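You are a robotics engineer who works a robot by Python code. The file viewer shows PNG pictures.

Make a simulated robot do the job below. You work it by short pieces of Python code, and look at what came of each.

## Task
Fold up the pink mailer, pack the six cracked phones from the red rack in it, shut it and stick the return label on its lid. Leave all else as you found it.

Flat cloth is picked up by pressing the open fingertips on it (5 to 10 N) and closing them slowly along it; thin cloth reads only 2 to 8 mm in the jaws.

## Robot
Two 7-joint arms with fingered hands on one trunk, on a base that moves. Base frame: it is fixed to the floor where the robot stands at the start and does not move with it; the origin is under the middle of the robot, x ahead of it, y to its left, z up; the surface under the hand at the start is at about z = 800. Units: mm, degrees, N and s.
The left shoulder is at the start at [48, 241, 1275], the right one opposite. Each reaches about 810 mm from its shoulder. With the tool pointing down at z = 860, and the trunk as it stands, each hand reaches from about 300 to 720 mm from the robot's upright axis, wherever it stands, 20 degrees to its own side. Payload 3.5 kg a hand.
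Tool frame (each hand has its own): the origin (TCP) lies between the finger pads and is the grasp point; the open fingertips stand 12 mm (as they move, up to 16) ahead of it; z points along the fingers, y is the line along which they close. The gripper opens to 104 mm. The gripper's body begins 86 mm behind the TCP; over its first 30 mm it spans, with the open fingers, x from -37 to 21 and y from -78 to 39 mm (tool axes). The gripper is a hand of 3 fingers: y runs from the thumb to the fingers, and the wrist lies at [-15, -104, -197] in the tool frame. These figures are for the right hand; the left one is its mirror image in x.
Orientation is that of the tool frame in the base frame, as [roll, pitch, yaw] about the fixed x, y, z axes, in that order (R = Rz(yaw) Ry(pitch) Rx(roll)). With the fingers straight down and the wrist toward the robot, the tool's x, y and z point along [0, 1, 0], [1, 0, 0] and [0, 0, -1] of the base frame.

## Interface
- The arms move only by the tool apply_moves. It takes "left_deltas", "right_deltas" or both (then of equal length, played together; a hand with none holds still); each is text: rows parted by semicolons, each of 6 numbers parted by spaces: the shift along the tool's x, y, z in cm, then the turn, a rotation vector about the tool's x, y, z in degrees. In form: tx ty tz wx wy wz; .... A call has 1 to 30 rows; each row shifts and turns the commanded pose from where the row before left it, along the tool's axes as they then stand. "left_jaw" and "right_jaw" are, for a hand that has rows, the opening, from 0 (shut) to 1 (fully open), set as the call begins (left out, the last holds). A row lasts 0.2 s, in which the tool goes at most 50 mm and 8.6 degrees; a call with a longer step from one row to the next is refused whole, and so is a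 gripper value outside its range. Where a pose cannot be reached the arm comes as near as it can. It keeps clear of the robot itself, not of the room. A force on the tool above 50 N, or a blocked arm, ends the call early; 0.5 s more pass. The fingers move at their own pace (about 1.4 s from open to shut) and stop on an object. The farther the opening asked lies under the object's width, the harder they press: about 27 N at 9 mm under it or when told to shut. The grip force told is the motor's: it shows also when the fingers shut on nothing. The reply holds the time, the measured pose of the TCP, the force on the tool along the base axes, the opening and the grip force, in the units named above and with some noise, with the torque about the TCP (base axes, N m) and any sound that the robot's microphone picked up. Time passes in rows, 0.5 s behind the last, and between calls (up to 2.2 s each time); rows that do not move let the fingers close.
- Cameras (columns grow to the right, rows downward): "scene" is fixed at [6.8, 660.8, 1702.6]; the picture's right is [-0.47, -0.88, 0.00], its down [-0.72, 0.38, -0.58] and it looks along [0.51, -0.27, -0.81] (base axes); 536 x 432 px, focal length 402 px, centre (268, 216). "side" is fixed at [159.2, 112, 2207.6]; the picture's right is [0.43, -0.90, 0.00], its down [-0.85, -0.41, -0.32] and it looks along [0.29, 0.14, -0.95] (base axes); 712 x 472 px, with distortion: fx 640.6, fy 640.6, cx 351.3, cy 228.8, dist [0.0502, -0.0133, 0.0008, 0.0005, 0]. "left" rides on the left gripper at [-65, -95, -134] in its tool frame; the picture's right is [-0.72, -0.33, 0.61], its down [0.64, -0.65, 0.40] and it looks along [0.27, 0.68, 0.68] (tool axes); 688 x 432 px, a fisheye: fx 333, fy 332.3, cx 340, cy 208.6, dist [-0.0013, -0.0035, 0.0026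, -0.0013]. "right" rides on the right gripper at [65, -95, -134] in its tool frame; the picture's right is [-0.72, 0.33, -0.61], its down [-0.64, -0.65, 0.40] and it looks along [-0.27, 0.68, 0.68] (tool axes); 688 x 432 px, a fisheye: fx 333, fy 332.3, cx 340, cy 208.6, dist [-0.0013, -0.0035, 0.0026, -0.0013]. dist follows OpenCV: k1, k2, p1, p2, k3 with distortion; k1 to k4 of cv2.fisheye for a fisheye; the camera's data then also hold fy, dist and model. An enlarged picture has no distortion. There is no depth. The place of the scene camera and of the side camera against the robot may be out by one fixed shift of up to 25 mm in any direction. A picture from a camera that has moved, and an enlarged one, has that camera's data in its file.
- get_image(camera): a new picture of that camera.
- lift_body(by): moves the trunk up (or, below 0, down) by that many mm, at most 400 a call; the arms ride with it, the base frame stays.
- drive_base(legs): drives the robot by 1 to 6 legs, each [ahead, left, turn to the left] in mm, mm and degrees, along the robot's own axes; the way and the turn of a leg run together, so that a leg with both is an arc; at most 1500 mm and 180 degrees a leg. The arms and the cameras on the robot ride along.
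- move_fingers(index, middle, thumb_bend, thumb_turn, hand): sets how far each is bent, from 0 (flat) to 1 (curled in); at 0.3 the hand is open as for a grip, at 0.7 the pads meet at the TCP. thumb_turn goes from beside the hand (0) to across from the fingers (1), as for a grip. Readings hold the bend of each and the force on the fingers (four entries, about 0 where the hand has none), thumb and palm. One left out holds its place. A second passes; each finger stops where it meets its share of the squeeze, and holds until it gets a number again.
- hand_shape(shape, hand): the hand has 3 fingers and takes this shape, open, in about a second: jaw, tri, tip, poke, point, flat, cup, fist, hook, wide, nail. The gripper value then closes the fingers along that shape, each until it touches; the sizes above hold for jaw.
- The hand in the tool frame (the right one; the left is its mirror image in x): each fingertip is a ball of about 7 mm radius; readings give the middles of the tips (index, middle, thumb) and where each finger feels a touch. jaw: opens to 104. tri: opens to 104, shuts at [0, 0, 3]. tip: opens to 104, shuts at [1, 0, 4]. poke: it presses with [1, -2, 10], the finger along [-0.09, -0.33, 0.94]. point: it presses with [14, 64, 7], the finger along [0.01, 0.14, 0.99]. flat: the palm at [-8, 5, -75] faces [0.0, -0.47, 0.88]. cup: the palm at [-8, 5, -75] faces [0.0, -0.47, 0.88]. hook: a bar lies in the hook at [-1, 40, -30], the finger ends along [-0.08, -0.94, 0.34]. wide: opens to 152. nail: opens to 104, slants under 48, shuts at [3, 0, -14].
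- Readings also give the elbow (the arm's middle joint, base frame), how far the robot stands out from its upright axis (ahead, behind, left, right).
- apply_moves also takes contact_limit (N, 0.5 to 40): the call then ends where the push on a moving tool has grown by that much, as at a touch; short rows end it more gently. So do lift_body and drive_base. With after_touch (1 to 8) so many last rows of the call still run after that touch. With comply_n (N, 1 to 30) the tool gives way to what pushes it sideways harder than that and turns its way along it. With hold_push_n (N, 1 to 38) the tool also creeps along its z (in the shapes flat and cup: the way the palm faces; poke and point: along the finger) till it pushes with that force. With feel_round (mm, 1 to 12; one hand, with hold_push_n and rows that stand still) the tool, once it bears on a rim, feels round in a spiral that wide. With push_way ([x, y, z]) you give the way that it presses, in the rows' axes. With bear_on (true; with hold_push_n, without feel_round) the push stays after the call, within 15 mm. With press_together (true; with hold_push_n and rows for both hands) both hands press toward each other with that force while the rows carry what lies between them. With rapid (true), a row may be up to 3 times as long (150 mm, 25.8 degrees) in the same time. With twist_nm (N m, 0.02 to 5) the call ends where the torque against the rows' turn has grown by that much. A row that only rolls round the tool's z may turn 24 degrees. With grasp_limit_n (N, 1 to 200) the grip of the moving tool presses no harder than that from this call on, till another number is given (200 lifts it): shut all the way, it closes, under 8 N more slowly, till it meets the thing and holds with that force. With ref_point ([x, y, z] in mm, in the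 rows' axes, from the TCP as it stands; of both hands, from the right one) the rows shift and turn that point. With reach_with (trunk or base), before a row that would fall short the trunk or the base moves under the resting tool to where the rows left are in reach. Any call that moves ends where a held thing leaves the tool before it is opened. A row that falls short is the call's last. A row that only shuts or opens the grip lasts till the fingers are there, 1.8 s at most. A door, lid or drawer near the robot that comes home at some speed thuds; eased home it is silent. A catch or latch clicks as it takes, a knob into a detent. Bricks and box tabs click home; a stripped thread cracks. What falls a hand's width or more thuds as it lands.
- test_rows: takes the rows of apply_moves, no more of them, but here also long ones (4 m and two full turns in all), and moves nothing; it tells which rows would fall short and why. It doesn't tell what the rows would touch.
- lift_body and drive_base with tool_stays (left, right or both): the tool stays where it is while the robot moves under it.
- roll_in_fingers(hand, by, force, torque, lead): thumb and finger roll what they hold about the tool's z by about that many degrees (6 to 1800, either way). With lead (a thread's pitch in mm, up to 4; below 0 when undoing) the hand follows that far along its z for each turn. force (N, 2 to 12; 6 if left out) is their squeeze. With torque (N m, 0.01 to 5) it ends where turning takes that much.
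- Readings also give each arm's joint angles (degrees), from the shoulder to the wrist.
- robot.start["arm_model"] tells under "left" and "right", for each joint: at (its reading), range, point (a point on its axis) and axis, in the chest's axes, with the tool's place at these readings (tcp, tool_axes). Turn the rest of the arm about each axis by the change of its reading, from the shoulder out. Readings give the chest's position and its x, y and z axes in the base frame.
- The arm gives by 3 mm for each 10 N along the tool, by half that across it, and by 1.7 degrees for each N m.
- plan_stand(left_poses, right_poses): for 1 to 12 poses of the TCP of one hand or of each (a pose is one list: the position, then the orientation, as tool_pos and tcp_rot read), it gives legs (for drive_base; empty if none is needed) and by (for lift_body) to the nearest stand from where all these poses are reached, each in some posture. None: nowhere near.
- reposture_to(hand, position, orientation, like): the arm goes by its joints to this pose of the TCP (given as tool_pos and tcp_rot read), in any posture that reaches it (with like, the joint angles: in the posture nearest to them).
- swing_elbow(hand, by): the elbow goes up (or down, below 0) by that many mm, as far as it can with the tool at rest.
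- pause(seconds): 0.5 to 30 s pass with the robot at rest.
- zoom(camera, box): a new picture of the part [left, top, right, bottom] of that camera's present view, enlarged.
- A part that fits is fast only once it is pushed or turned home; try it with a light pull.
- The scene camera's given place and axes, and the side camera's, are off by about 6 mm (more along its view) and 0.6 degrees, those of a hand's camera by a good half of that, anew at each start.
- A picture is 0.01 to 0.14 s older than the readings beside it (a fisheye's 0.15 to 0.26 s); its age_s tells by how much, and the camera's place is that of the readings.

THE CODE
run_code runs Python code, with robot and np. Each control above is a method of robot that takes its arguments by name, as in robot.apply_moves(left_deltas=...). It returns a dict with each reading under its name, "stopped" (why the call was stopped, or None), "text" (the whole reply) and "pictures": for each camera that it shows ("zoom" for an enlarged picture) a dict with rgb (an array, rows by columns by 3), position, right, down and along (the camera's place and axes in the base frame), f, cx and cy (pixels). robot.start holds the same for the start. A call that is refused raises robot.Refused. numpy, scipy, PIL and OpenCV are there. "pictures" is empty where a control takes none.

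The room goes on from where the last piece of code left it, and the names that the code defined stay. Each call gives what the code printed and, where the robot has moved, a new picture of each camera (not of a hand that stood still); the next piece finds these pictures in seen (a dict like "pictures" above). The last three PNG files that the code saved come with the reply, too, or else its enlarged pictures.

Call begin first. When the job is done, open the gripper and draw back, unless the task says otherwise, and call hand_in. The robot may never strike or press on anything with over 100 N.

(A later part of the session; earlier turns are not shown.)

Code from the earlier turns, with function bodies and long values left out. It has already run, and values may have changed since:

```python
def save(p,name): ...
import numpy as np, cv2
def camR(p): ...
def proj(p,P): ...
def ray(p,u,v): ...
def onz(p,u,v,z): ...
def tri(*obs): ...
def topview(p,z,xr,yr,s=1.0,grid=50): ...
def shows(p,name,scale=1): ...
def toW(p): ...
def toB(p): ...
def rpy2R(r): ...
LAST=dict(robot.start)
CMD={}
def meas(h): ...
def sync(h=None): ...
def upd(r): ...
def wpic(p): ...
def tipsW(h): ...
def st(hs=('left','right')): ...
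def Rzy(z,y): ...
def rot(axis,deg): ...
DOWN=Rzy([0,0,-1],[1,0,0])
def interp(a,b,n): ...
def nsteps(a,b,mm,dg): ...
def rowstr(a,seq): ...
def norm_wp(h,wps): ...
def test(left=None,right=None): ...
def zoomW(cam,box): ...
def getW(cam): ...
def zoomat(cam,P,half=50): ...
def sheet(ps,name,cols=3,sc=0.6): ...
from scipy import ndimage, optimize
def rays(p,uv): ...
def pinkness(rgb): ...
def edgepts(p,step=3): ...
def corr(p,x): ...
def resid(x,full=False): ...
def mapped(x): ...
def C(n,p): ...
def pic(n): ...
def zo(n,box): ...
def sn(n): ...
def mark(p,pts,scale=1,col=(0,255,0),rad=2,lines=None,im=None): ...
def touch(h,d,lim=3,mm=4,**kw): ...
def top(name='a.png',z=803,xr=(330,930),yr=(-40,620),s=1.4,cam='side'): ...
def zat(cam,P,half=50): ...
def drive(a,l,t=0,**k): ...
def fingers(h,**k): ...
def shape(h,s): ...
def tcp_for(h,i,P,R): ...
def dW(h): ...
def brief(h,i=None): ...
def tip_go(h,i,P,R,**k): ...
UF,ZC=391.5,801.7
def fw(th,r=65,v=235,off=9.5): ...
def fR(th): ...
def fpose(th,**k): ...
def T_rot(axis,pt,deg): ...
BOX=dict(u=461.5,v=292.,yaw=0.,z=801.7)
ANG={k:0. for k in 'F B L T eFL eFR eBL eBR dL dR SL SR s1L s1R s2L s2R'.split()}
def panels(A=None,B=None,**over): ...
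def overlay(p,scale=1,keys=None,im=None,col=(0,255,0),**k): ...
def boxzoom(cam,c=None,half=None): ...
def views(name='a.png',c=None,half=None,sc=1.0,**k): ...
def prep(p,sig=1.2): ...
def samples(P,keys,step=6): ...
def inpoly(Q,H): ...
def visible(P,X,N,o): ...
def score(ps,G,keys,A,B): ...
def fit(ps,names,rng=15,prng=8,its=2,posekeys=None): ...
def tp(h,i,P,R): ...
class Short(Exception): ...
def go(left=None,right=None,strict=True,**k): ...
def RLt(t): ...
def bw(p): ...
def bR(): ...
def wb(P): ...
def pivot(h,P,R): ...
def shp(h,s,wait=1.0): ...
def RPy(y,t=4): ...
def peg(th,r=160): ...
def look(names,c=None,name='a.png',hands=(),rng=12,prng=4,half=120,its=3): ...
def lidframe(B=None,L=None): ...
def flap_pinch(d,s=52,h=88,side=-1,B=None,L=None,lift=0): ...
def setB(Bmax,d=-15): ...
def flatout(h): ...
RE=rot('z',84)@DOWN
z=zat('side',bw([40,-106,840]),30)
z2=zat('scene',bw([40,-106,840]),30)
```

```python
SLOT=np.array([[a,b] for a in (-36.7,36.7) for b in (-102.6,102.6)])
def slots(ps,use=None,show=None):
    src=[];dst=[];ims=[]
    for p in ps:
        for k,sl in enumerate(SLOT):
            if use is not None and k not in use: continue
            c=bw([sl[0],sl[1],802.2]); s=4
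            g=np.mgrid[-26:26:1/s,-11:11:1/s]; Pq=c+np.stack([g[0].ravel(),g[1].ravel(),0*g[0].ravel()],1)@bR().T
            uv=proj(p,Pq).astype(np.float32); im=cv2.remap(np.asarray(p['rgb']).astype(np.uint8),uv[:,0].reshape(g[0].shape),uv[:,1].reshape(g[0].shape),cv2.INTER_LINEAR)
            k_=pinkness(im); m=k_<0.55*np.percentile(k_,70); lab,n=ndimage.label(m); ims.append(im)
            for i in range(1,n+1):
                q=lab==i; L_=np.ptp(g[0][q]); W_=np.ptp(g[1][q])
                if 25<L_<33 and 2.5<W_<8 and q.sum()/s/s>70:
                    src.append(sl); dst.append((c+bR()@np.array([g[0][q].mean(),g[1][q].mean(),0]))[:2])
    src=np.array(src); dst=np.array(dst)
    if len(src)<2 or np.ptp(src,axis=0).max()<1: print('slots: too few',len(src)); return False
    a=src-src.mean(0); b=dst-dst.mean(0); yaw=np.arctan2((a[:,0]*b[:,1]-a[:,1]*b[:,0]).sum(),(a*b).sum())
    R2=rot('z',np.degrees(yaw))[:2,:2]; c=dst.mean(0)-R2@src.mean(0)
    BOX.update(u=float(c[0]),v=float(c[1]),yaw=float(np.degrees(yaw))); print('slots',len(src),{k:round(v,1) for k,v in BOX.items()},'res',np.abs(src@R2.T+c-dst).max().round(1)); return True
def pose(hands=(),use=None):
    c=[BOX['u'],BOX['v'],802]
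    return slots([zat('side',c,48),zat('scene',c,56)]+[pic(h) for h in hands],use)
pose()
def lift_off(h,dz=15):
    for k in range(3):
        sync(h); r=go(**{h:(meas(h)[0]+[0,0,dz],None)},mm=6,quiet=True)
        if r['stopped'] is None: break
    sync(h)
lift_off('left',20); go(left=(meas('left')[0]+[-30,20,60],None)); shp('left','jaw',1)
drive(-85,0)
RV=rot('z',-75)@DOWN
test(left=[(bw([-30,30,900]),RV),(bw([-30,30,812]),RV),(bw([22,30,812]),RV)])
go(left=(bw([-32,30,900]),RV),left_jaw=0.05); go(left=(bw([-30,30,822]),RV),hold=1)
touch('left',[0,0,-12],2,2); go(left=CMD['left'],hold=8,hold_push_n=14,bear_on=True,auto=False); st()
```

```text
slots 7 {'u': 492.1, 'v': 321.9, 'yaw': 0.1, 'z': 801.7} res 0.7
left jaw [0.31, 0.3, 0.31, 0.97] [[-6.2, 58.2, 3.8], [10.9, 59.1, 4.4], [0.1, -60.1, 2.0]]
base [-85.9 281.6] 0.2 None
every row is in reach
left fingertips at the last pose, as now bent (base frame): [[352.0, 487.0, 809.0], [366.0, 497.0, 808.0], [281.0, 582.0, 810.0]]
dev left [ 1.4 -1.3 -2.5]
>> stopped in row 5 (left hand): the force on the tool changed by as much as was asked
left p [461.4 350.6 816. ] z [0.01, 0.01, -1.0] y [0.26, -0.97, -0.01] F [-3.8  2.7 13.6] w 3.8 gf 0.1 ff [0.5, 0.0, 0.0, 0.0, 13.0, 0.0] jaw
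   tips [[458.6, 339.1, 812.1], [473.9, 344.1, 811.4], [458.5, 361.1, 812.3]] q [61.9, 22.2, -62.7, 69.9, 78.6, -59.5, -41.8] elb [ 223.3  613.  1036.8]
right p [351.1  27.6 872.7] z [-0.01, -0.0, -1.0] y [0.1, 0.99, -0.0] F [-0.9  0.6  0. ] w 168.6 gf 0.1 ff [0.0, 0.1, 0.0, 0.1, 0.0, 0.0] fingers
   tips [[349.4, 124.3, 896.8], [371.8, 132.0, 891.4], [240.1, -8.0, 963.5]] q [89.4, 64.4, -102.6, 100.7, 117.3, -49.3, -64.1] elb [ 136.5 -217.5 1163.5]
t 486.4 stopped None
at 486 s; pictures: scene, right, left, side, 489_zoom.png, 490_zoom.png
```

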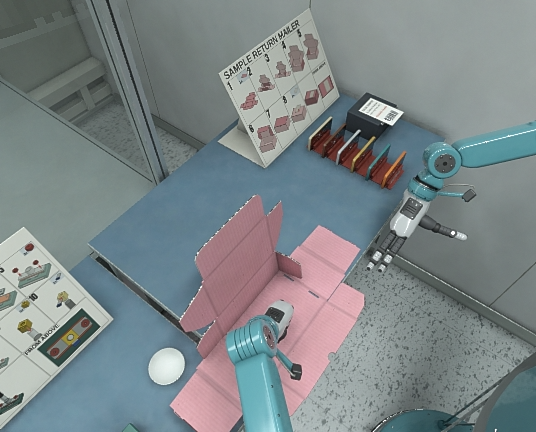

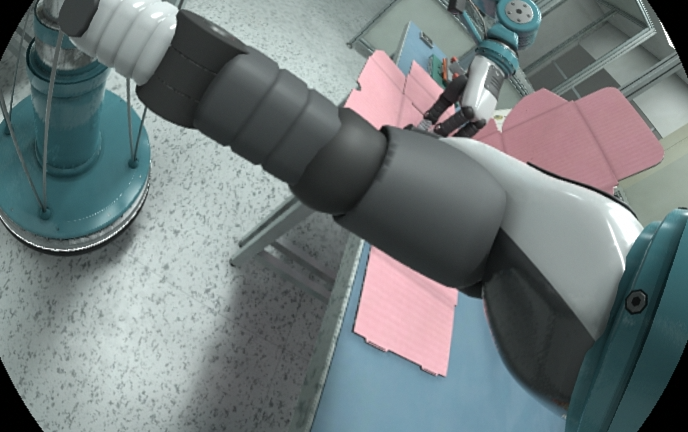

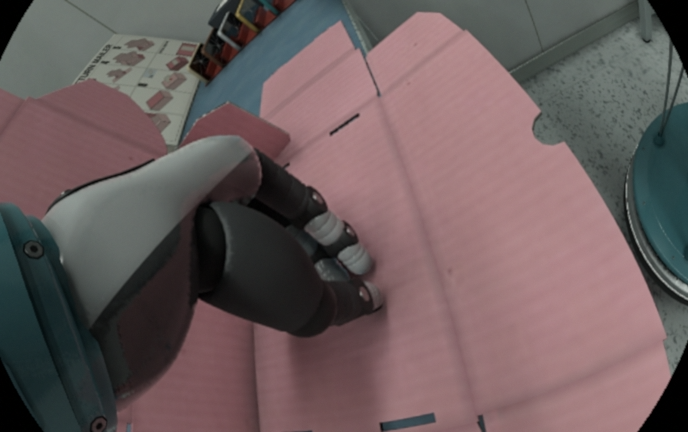

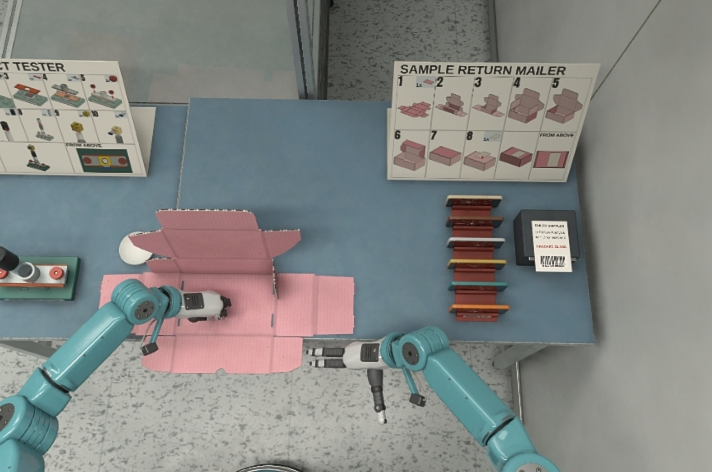

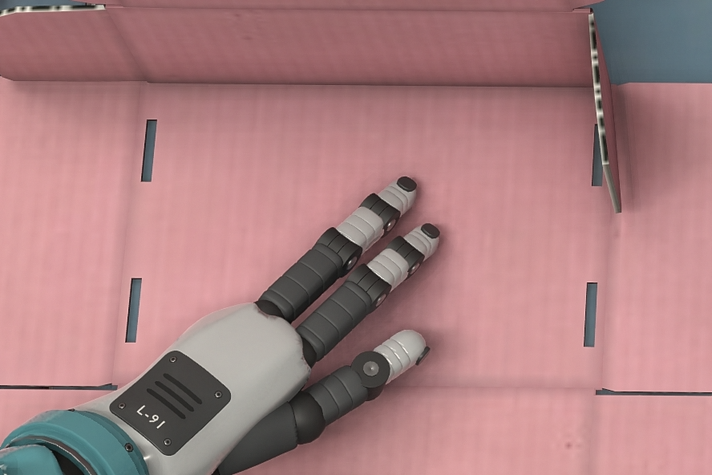

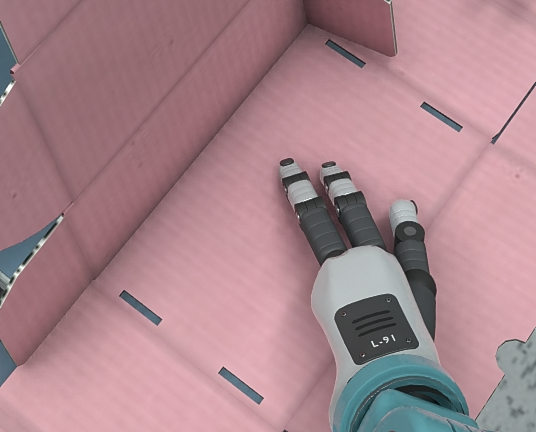

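```python
pose()
RF=rot('z',20)@rot('v',-8)@DOWN
def fwp(th,r=60,dv=-25,off=8.5):
    t=np.radians(th); return tp('right',1,bw([-70-r*np.cos(t)-off*np.sin(t),dv,ZC+r*np.sin(t)-off*np.cos(t)]),RF)
w=[tp('right',1,bw([-185,-120,880]),rot('z',50)@DOWN),tp('right',1,bw([-180,-25,830]),RF),tp('right',1,bw([-175,-25,785]),RF),tp('right',1,bw([-132,-25,785]),RF)]
test(right=w+[fwp(t) for t in (10,40,70,92,125)])
go(right=w[:3]); go(right=w[3],mm=10); brief('right',1)
for t in (15,40,65,92):
    go(right=fwp(t),mm=6,hold=1); brief('right',1); brief('left')
go(right=[fwp(t) for t in (75,55,40)],mm=10)
pose(); ANG['F']=58; look(['F','F'],rng=15);
```

```text
slots 3 {'u': 490.4, 'v': 323.6, 'yaw': -0.1, 'z': 801.7} res 0.4
right hand would fall short: row 2 (row 2: the arm would meet the robot's body; short by 63.0 mm and 13.0 degrees; another posture of the arm reaches the last pose; with reach_with the robot looks for a place from which the rows are in reach)
right fingertips at the last pose, as now bent (base frame): [[258.0, 466.0, 859.0], [281.0, 458.0, 855.0], [84.0, 428.0, 904.0]]
>> right hand out of reach, approached as far as the arm can: row 10 (row 10: the arm would meet the robot's body; short by 7.0 mm and 1.0 degrees) | 
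dev right [  3.9 -53.7  69.3]
Traceback (most recent call last):
  File "code75", line 8, in <module>
    go(right=w[:3]); go(right=w[3],mm=10); brief('right',1)
    ~~^^^^^^^^^^^^^
  File "code47", line 8, in go
    if strict: raise Short(r['text'][-400:])
               ^^^^^^^^^^^^^^^^^^^^^^^^^^^^^
Short: row 10: the arm would meet the robot's body; short by 7.0 mm and 1.0 degrees)
right joints allow a turn about the tool's z of: [0.0, -70.0]
trunk travel left (down, up): [-290.0, 464.0]
robot x, y, heading: [-196.5, 219.4, 25.0]
stands out: [596.0, 240.0, 408.0, 482.0]
chest position: [-154.5, 240.0, 1195.3]
chest axes: [[0.8992, 0.4162, -0.1347], [-0.42, 0.9075, 0.0002], [0.1223, 0.0564, 0.9909]]
at 489 s; pictures: scene, right, side, 502_zoom.png, 503_zoom.png
```

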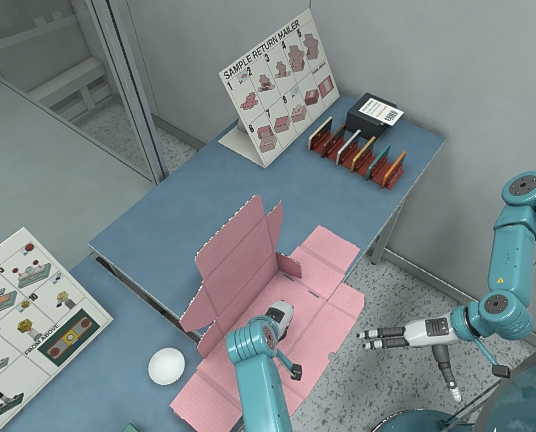

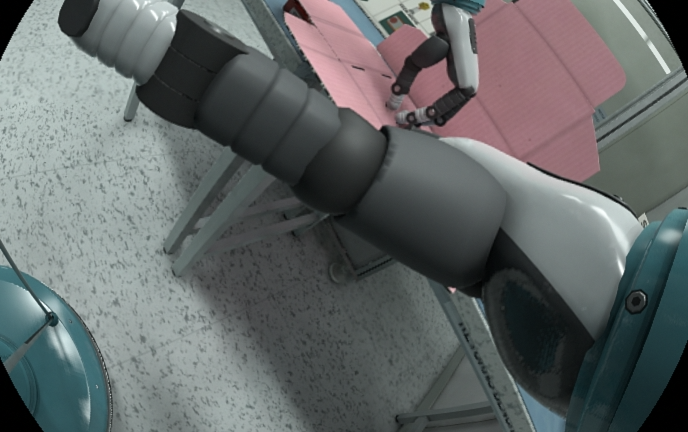

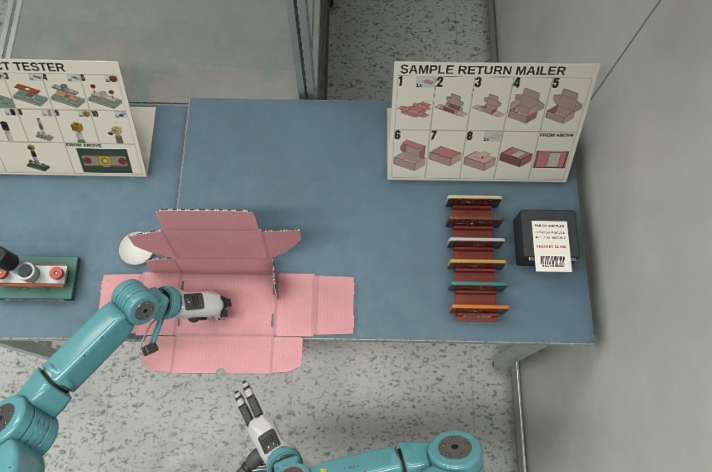

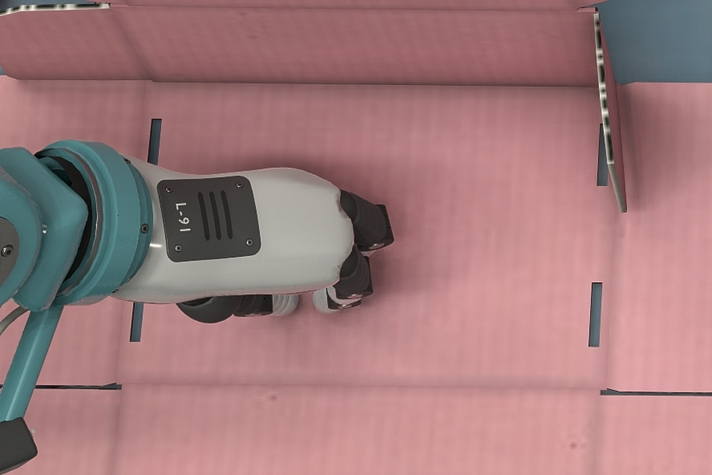

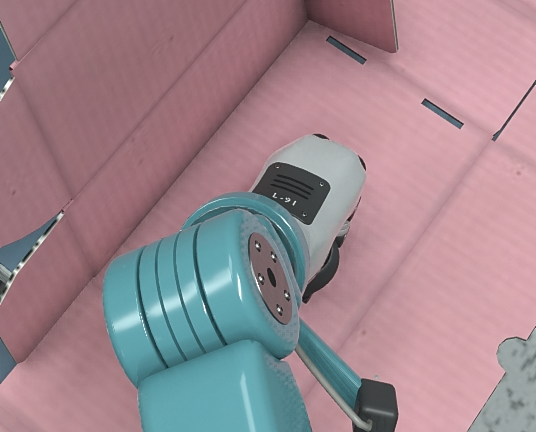

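```python
def chk(left=None,right=None):
    a={}
    for h,w in (('left',left),('right',right)):
        if w is not None: a[h+'_deltas']=rowstr(CMD[h],norm_wp(h,w))
    t=robot.test_rows(**a)['text']
    if 'fall short' in t: raise Short(t.split('\n')[0])
def RFy(y): return rot('z',y)@rot('v',-8)@DOWN
def fwp(th,r=60,dv=-25,off=8.5):
    t=np.radians(th); return tp('right',1,bw([-70-r*np.cos(t)-off*np.sin(t),dv,ZC+r*np.sin(t)-off*np.cos(t)]),RFy(np.interp(th,[20,90],[55,35])))
w=[tp('right',1,bw([-175,-55,830]),RFy(55)),tp('right',1,bw([-172,-55,783]),RFy(55)),tp('right',1,bw([-132,-25,783]),RFy(55))]
chk(right=w+[fwp(t) for t in (10,40,70,92,125)])
go(right=w[:2]); go(right=w[2],mm=10); brief('right',1)
for t in (15,40,65,92):
    go(right=fwp(t),mm=6,hold=1); brief('right',1); brief('left')
go(right=[fwp(t) for t in (75,55,40)],mm=10)
pose(); ANG['F']=58; look(['F','F'],rng=15);
```

```text
right tip [357.4 301.2 781.7] F [-1.4 -1.7 -0.8] ff [0.0, 1.4, 0.0, 0.0, 0.0, 0.0] 
right tip [358.4 300.3 808.5] F [-1.2  1.2 -2.3] ff [0.0, 2.3, 0.0, 0.1, 0.1, 0.0] 
left tcp [463.4 350.  814.3] F [ 2.2  0.1 13.2] ff [1.5, 0.6, 0.0, 0.0, 11.0, 0.0] 
right tip [366.8 299.1 832.3] F [-1.5 -0.1 -3.4] ff [0.0, 3.3, 0.0, 0.0, 0.0, 0.1] 
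left tcp [463.3 349.6 814.6] F [ 1.5 -0.1 13.5] ff [4.9, 0.0, 0.0, 0.1, 8.4, 0.0] 
right tip [383.2 299.4 847. ] F [-2.2 -1.7 -2.8] ff [0.0, 4.1, 0.0, 0.1, 0.1, 0.1] 
left tcp [462.9 349.8 814.5] F [ 0.2 -0.2 14.2] ff [1.4, 0.1, 0.0, 0.1, 12.4, 0.0] 
right tip [411.4 301.9 859.6] F [-4.3  1.  -1.2] ff [0.1, 3.6, 0.0, 0.1, 0.0, 0.0] 
left tcp [463.2 350.  814.5] F [ 1.8 -0.3 14.4] ff [0.8, 0.1, 0.0, 0.1, 12.6, 0.0] 
slots 3 {'u': 490.5, 'v': 323.5, 'yaw': -0.1, 'z': 801.7} res 0.4
{'u': 490.5, 'v': 323.5, 'yaw': -0.1, 'z': 801.7} {'F': 53.5, 'B': 84.6, 'L': -3.0, 'eBR': 83, 'dR': -16.1}
at 500 s; pictures: scene, right, side, a.png
```

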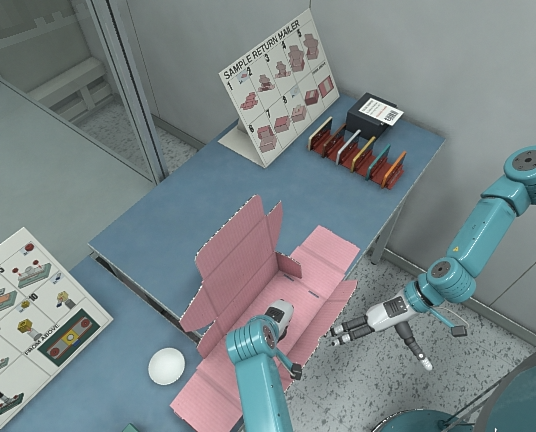

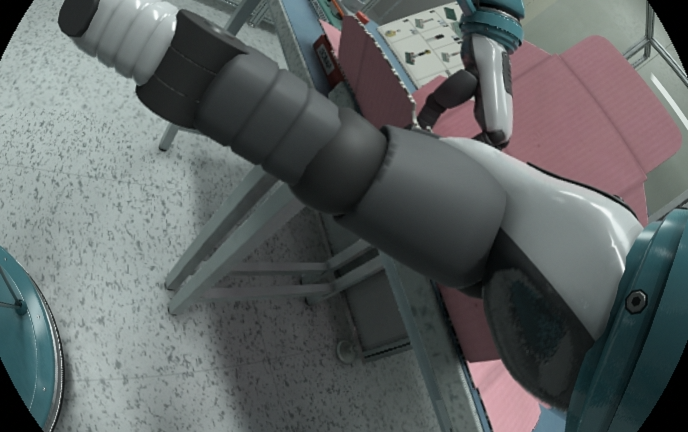

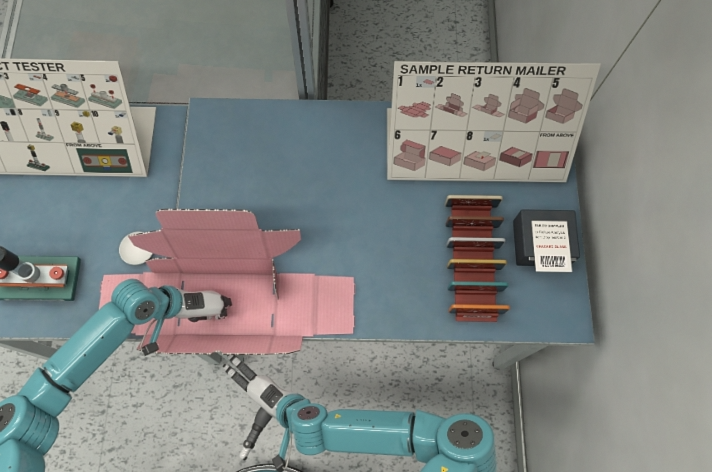

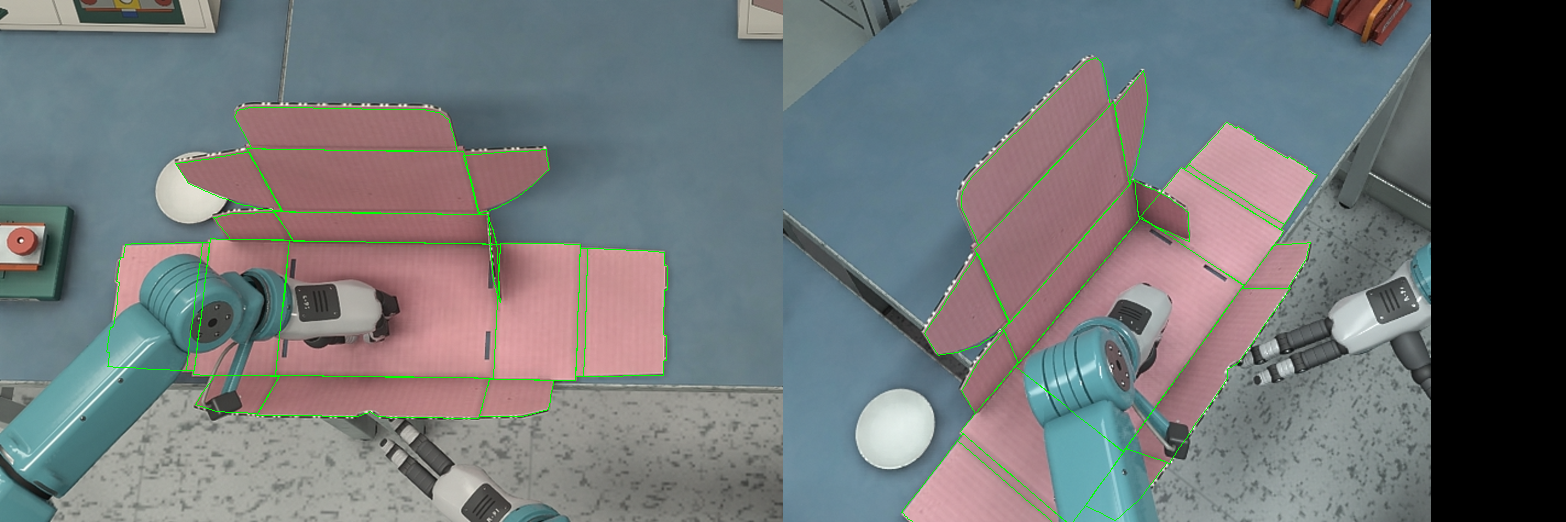

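```python
def hold(h,P,R,f=14,up=12,**k):
    P=np.asarray(P,float)
    go(**{h:(P+[0,0,up],R)},mm=12,hold=1); touch(h,[0,0,-up-6],2,2,quiet=True)
    go(**{h:CMD[h]},hold=8,hold_push_n=f,push_way=dW(h),bear_on=True,auto=False); brief(h)
lift_off('left',14)
hold('left',bw([20,30,815]),RV,16,up=8)
pose()
go(right=[fwp(t) for t in (60,80,100,112)],mm=7)
go(right=fwp(126),mm=4,hold=4); brief('right',1); brief('left')
ANG['F']=122; look(['F','F'],rng=8,name='b.png')
go(right=[fwp(t) for t in (112,100,88,76,65)],mm=5)
pose(); ANG['F']=87; look(['F','F'],rng=10);
```

```text
left tcp [512.6 351.9 815. ] F [-4.2  3.  16. ] ff [0.0, 0.0, 0.0, 0.0, 16.5, 0.0] 
slots 4 {'u': 490.1, 'v': 323.9, 'yaw': 0.0, 'z': 801.7} res 0.8
right tip [449.  301.2 858.2] F [-3.3 -1.9  1.6] ff [0.0, 3.2, 0.0, 0.1, 0.0, 0.0] 
left tcp [512.8 351.3 814.9] F [ 3.6  0.6 15.6] ff [0.0, 0.0, 0.0, 0.0, 15.2, 0.1] 
{'u': 490.1, 'v': 323.9, 'yaw': 0.0, 'z': 801.7} {'F': 128.0, 'B': 84.6, 'L': -3.0, 'eBR': 83, 'dR': -16.1}
slots 4 {'u': 494.5, 'v': 322.3, 'yaw': 1.4, 'z': 801.7} res 0.8
{'u': 494.5, 'v': 322.3, 'yaw': 1.4, 'z': 801.7} {'F': 82.9, 'B': 84.6, 'L': -3.0, 'eBR': 83, 'dR': -16.1}
at 515 s; pictures: scene, right, left, side, b.png, a.png
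```

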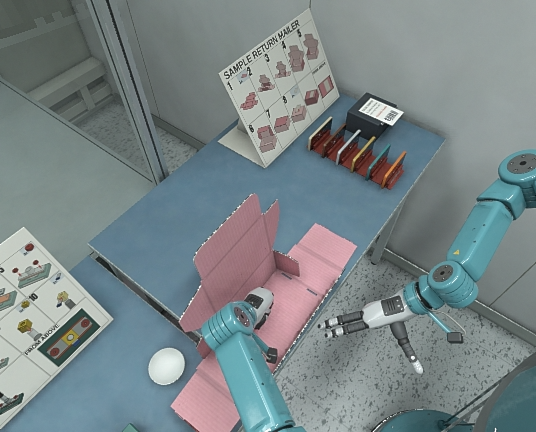

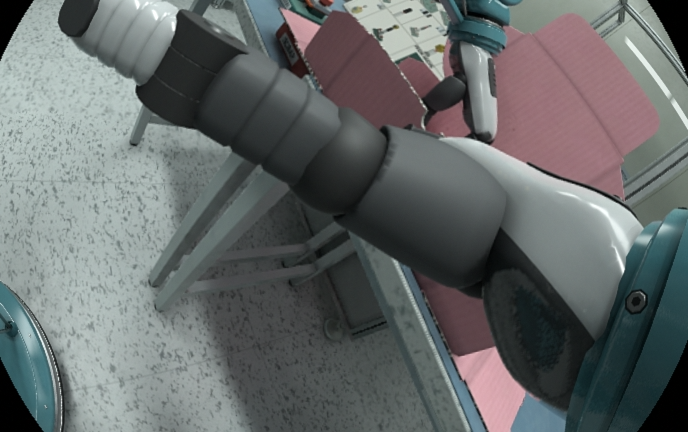

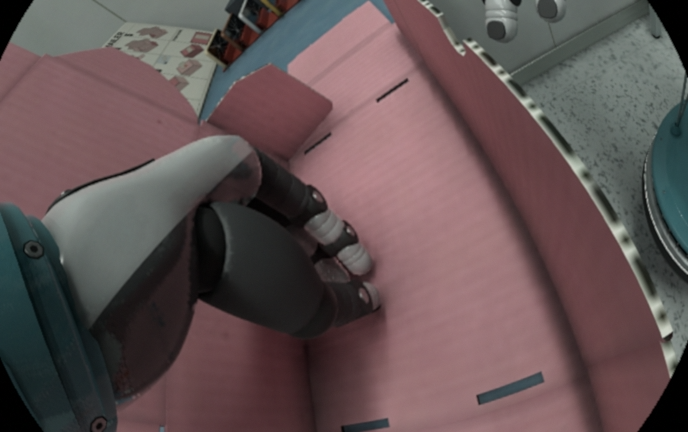

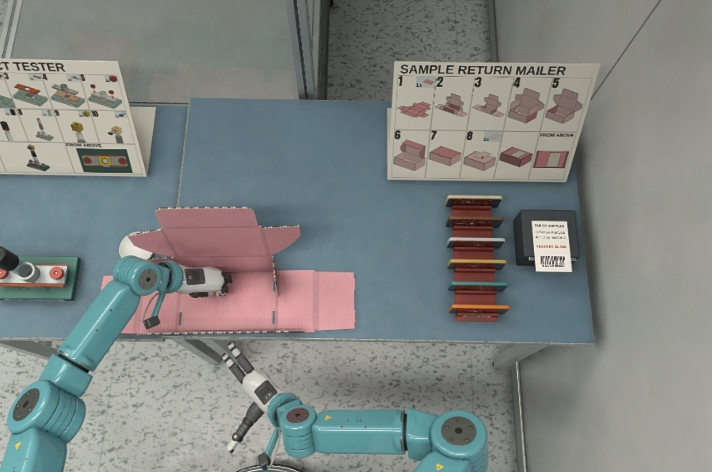

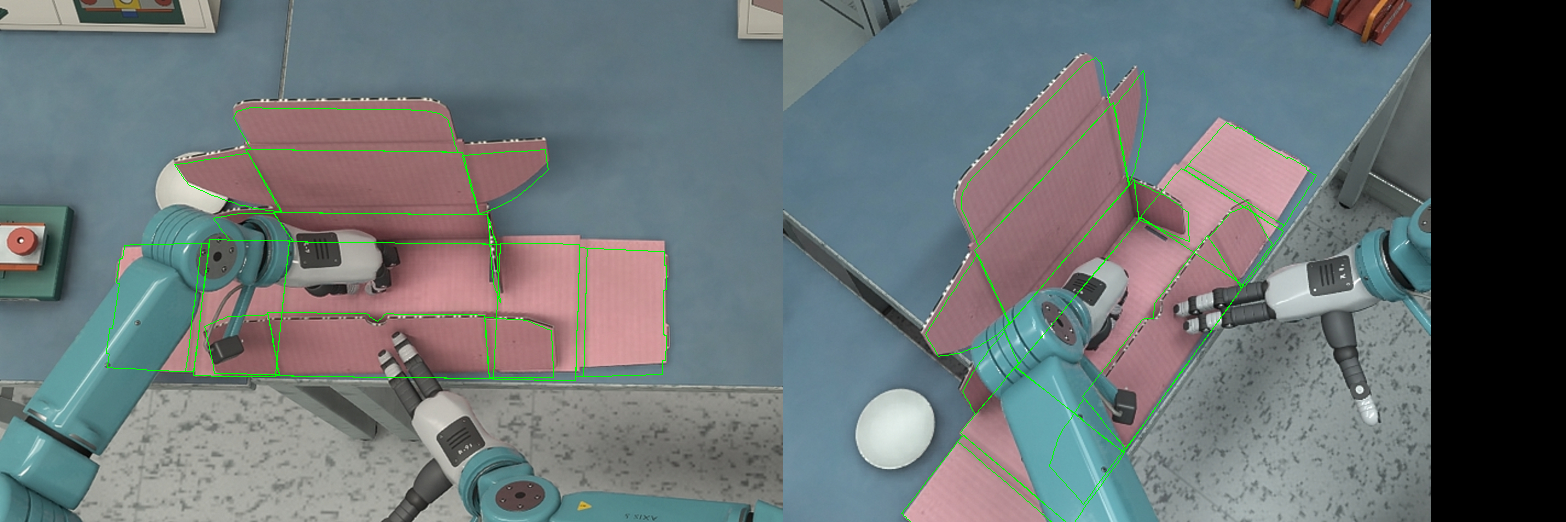

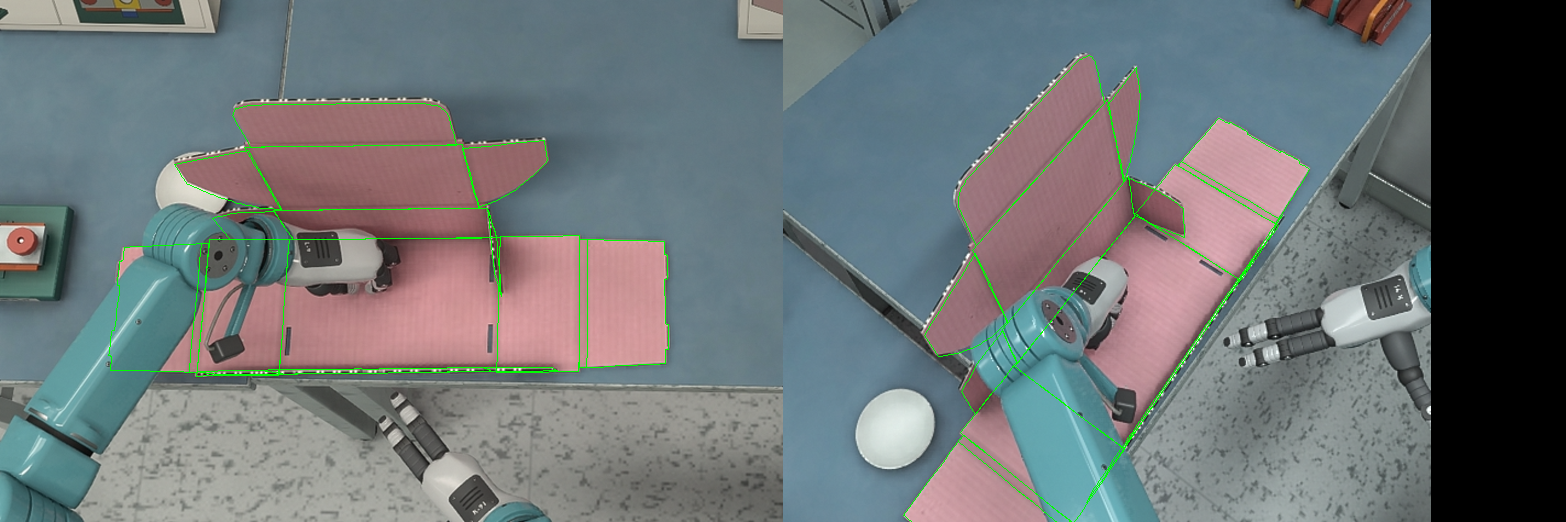

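```python
go(right=[fwp(t,dv=0) for t in (80,100,115)],mm=7)
go(right=fwp(130,dv=0),mm=4,hold=4); brief('right',1); brief('left')
go(right=[fwp(t,dv=0) for t in (115,100,88,76,65)],mm=5)
pose(); ANG['F']=87; look(['F','F'],rng=8,hands=('left',));
```

```text
right tip [458.1 322.9 852.4] F [-3.1 -0.2  0.2] ff [0.0, 3.4, 0.0, 0.0, 0.1, 0.1] 
left tcp [515.4 352.7 815.6] F [ 3.7  0.6 16.1] ff [0.0, 0.0, 0.0, 0.0, 16.1, 0.1] 
slots: too few 1
{'u': 494.5, 'v': 322.3, 'yaw': 1.4, 'z': 801.7} {'F': 80.8, 'B': 84.6, 'L': -3.0, 'eBR': 83, 'dR': -16.1}
at 523 s; pictures: scene, right, side, a.png
```

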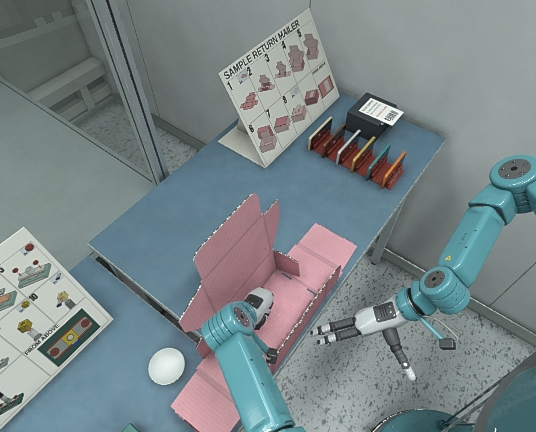

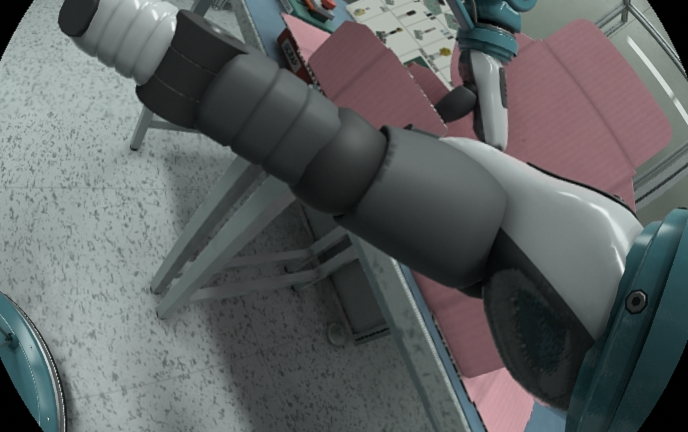

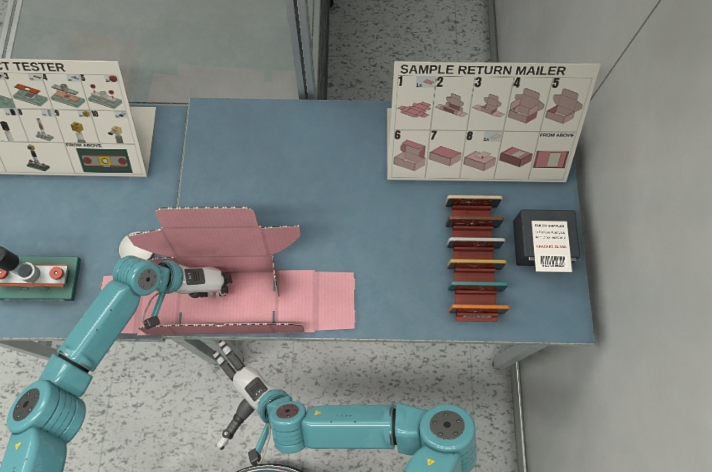

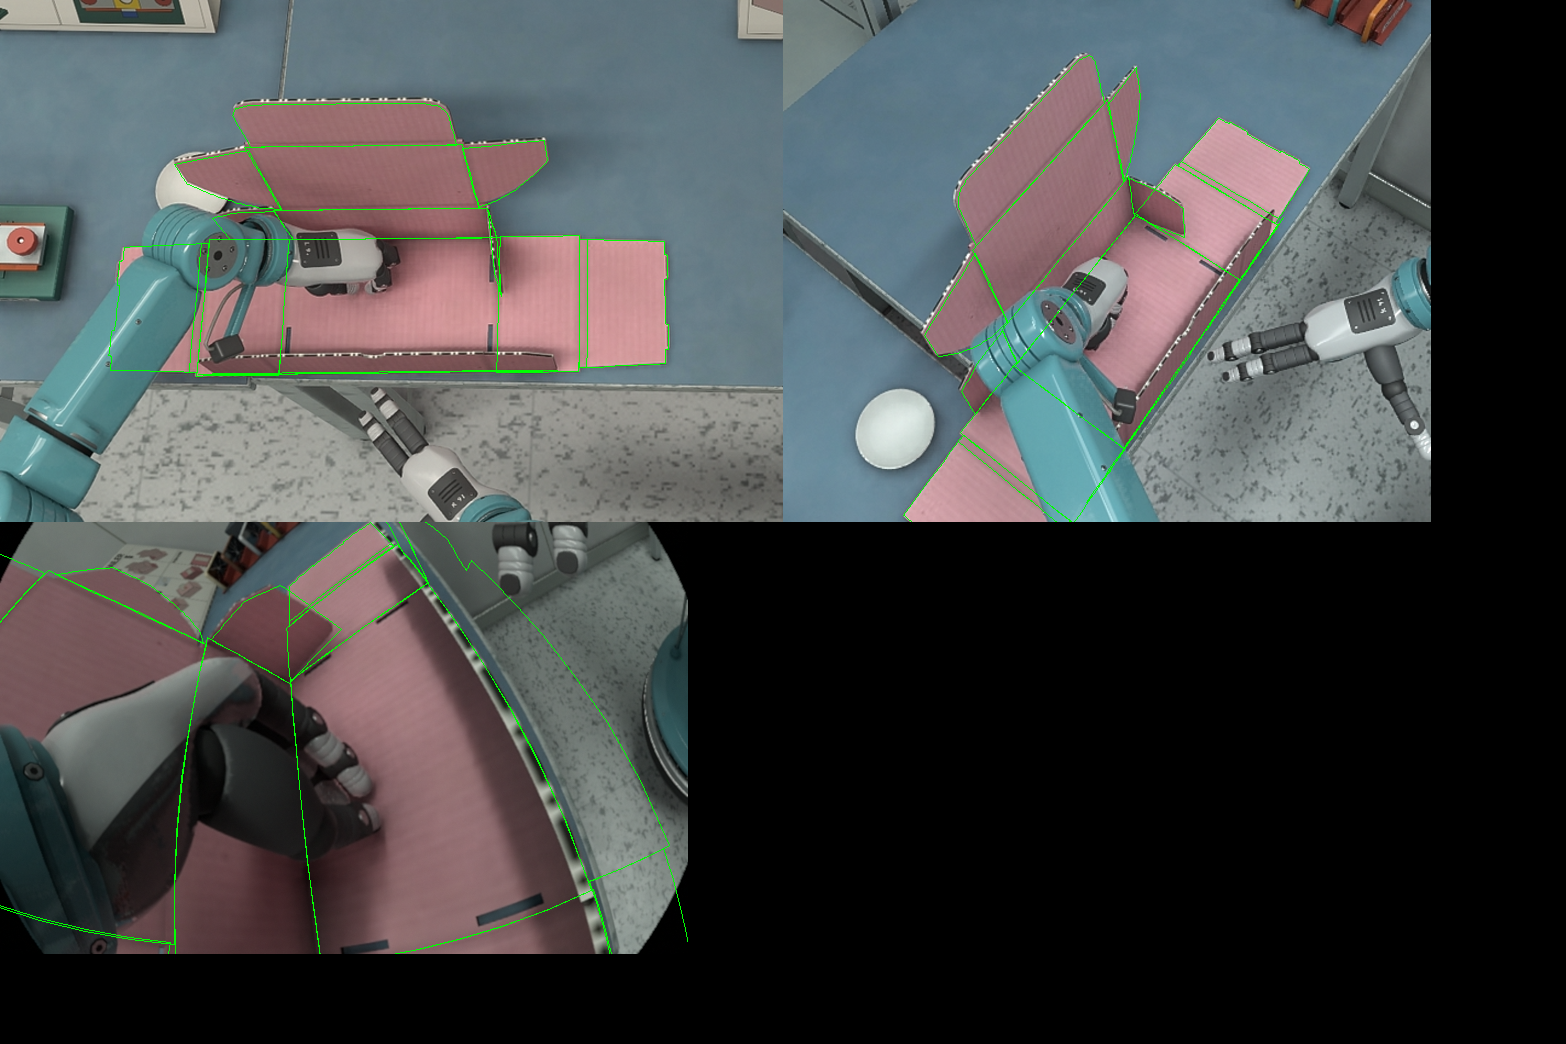

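```python
ANG['F']=96; look(['F','F'],rng=4,hands=('left',),name=None)
go(right=(meas('right')[0]+[0,-30,70],None)); shp('right','jaw',1.2)
def wall_pinch(F,dv=-60,r=66,lift=0):
    t=np.radians(F); d=np.array([-np.cos(t),0,np.sin(t)]); n=np.array([np.sin(t),0,np.cos(t)])
    return (bw(np.array([-70,dv,ZC])+(r+lift)*d), bR()@Rzy(-d,n))
chk(right=[wall_pinch(92,lift=50),wall_pinch(96),wall_pinch(65)])
go(right=wall_pinch(92,lift=50),right_jaw=0.35); go(right=wall_pinch(ANG['F']),mm=10)
def grip(h,f=18,n=7): go(**{h:CMD[h],h+'_jaw':0.0},grasp_limit_n=f,hold=n,auto=False); print('grip',h,LAST[h+'_gripper_width'],LAST[h+'_finger forces'])
def release(h,j=0.4,n=5): go(**{h:CMD[h],h+'_jaw':j},hold=n,auto=False)
grip('right')
go(right=[wall_pinch(f) for f in (85,75,66)],dg=4,hold=3,auto=False); brief('right')
go(right=[wall_pinch(f) for f in (78,88)],dg=4,auto=False); release('right',0.4)
ANG['F']=89; pose(); look(['F','F'],rng=5,hands=('left','right'));
```

```text
{'u': 494.5, 'v': 322.3, 'yaw': 1.4, 'z': 801.7} {'F': 94.4, 'B': 84.6, 'L': -3.0, 'eBR': 83, 'dR': -16.1}
right jaw [0.31, 0.3, 0.34, 0.97] [[6.4, 57.8, 3.1], [-11.1, 59.9, 2.9], [-0.3, -59.4, 0.8]]
dev right [ 2.7 -0.7  1.7]
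dev right [ 3.2 -0.9  1.1]
grip right 0.0 [11.6, 5.7, 0.0, 0.1, 16.3, 0.0]
right tcp [401.2 258.4 862.8] F [-0.2 -1.9  2.3] ff [11.6, 6.0, 0.1, 0.1, 15.9, 0.1] 
slots 3 {'u': 494.4, 'v': 322.5, 'yaw': 1.5, 'z': 801.7} res 0.6
{'u': 494.4, 'v': 322.5, 'yaw': 1.5, 'z': 801.7} {'F': 86.5, 'B': 84.6, 'L': -3.0, 'eBR': 83, 'dR': -16.1}
at 540 s; pictures: scene, right, side, a.png
```

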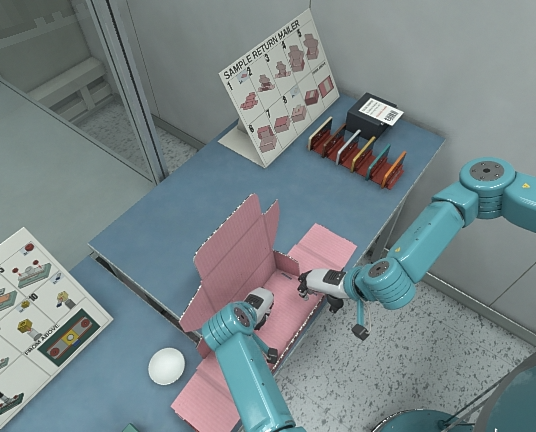

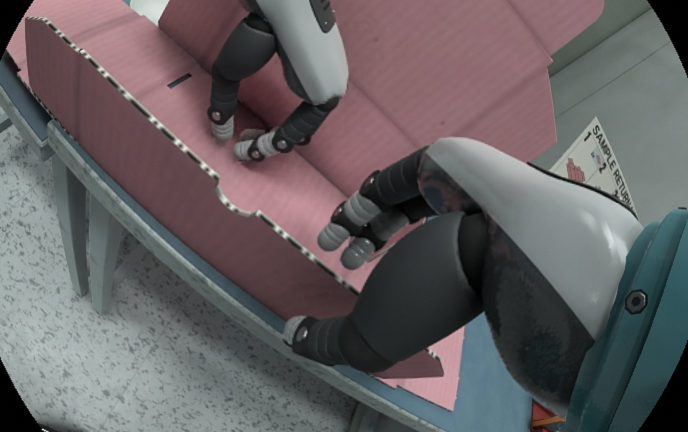

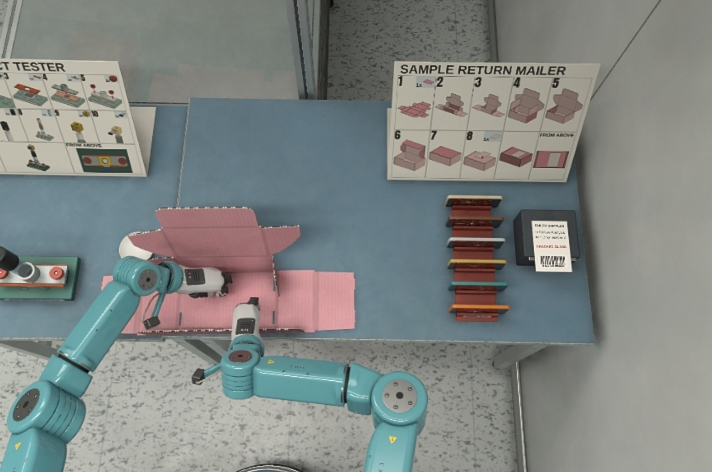

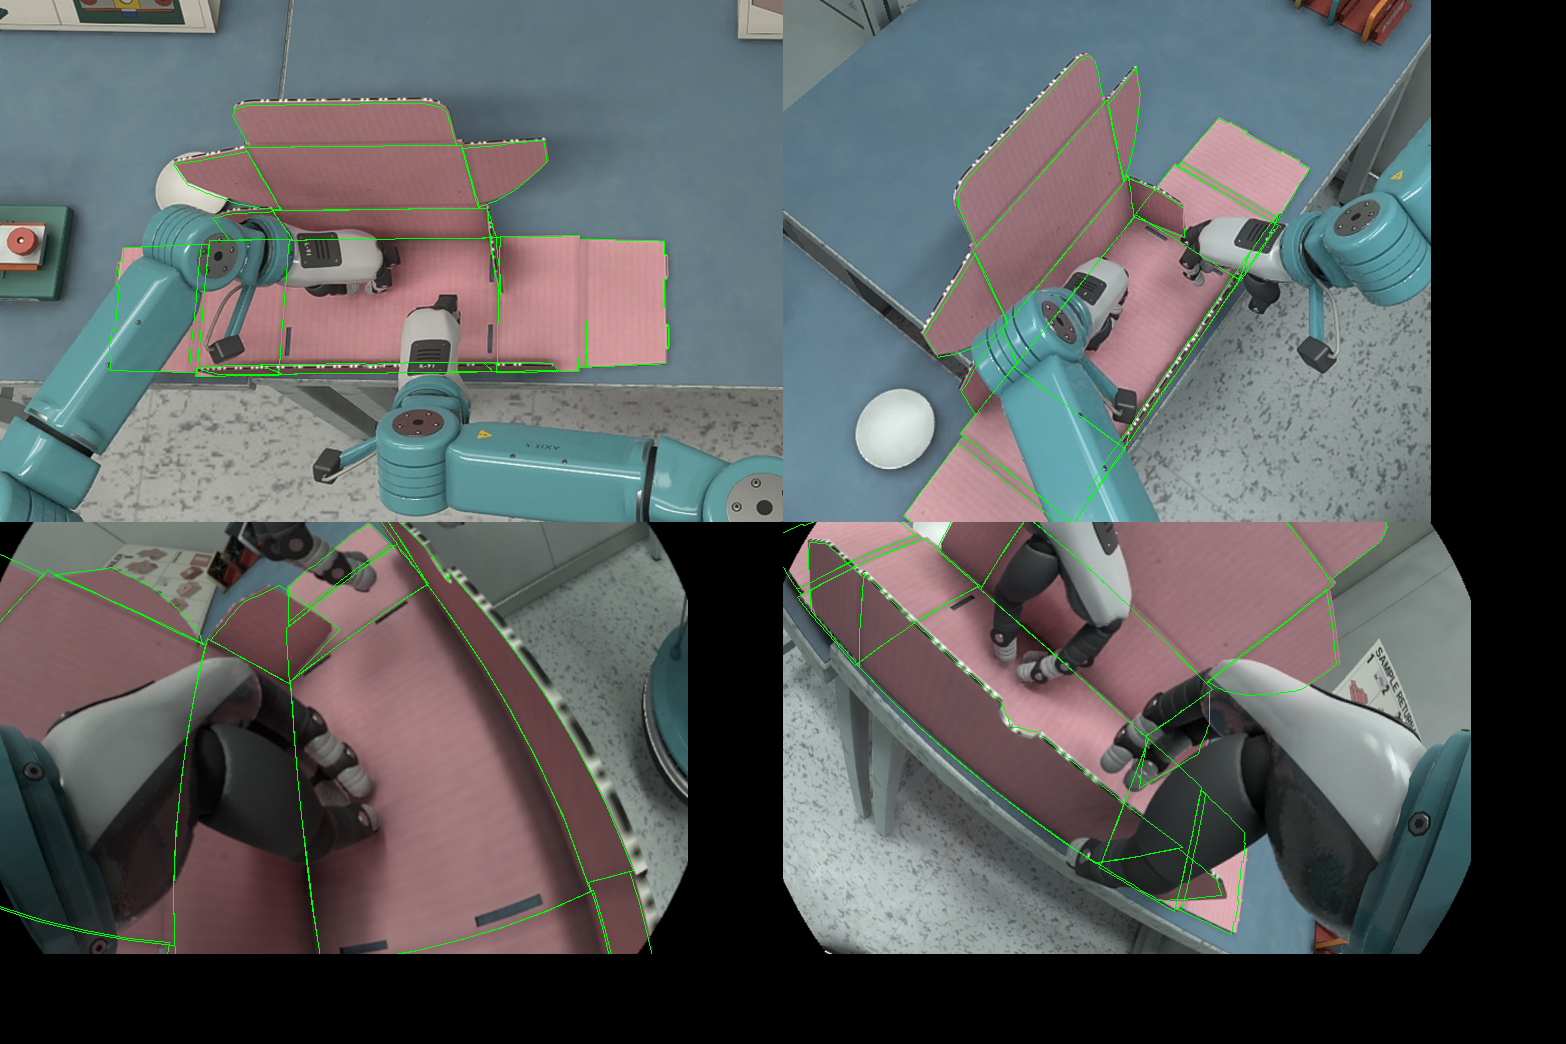

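```python
def ear_pinch(wall,side,e,s=42,r=62,lift=0,W_=None,flip=False):
    # wall: -1 front, +1 back; side: +1 left, -1 right ; y points from the outer face to the inner face
    A=np.radians(W_ if W_ is not None else ANG['F' if wall<0 else 'B'])
    d=np.array([wall*np.cos(A),0,np.sin(A)]); n=np.array([-wall*np.sin(A),0,np.cos(A)]); lat=np.array([0,side,0.]); t=np.radians(e)
    dirn=lat*np.cos(t)+n*np.sin(t); nin=n*np.cos(t)-lat*np.sin(t)
    return (bw(np.array([70*wall,106*side,ZC])+(r+lift)*d+s*dirn), bR()@Rzy(-d,-nin if flip else nin))
ANG['F']=85.5
go(right=wall_pinch(86,lift=45),mm=15)
chk(right=[ear_pinch(-1,-1,0,lift=45),ear_pinch(-1,-1,0),ear_pinch(-1,-1,60),ear_pinch(-1,-1,120)])
go(right=ear_pinch(-1,-1,0,lift=45),right_jaw=0.3); go(right=ear_pinch(-1,-1,0),mm=10); grip('right')
go(right=[ear_pinch(-1,-1,e,W_=87) for e in range(15,121,15)],dg=6,hold=3,auto=False); brief('right')
go(right=[ear_pinch(-1,-1,e,W_=88) for e in (105,88)],dg=6,auto=False); release('right',0.25)
go(right=ear_pinch(-1,-1,88,W_=88,lift=60),mm=15)
ANG['eFR']=86; pose(); look(['F','eFR','F','eFR'],rng=6,hands=('left','right'));
```

```text
grip right 0.1 [11.5, 3.8, 0.1, 0.0, 14.5, 0.0]
right tcp [460.6 237.  867. ] F [0.2 1.  2.3] ff [13.7, 2.3, 0.1, 0.0, 15.6, 0.0] 
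slots 3 {'u': 494.0, 'v': 322.2, 'yaw': 1.3, 'z': 801.7} res 0.9
{'u': 494.0, 'v': 322.2, 'yaw': 1.3, 'z': 801.7} {'F': 88.4, 'B': 84.6, 'L': -3.0, 'eFR': 99.3, 'eBR': 83, 'dR': -16.1}
at 557 s; pictures: scene, right, side, a.png
```

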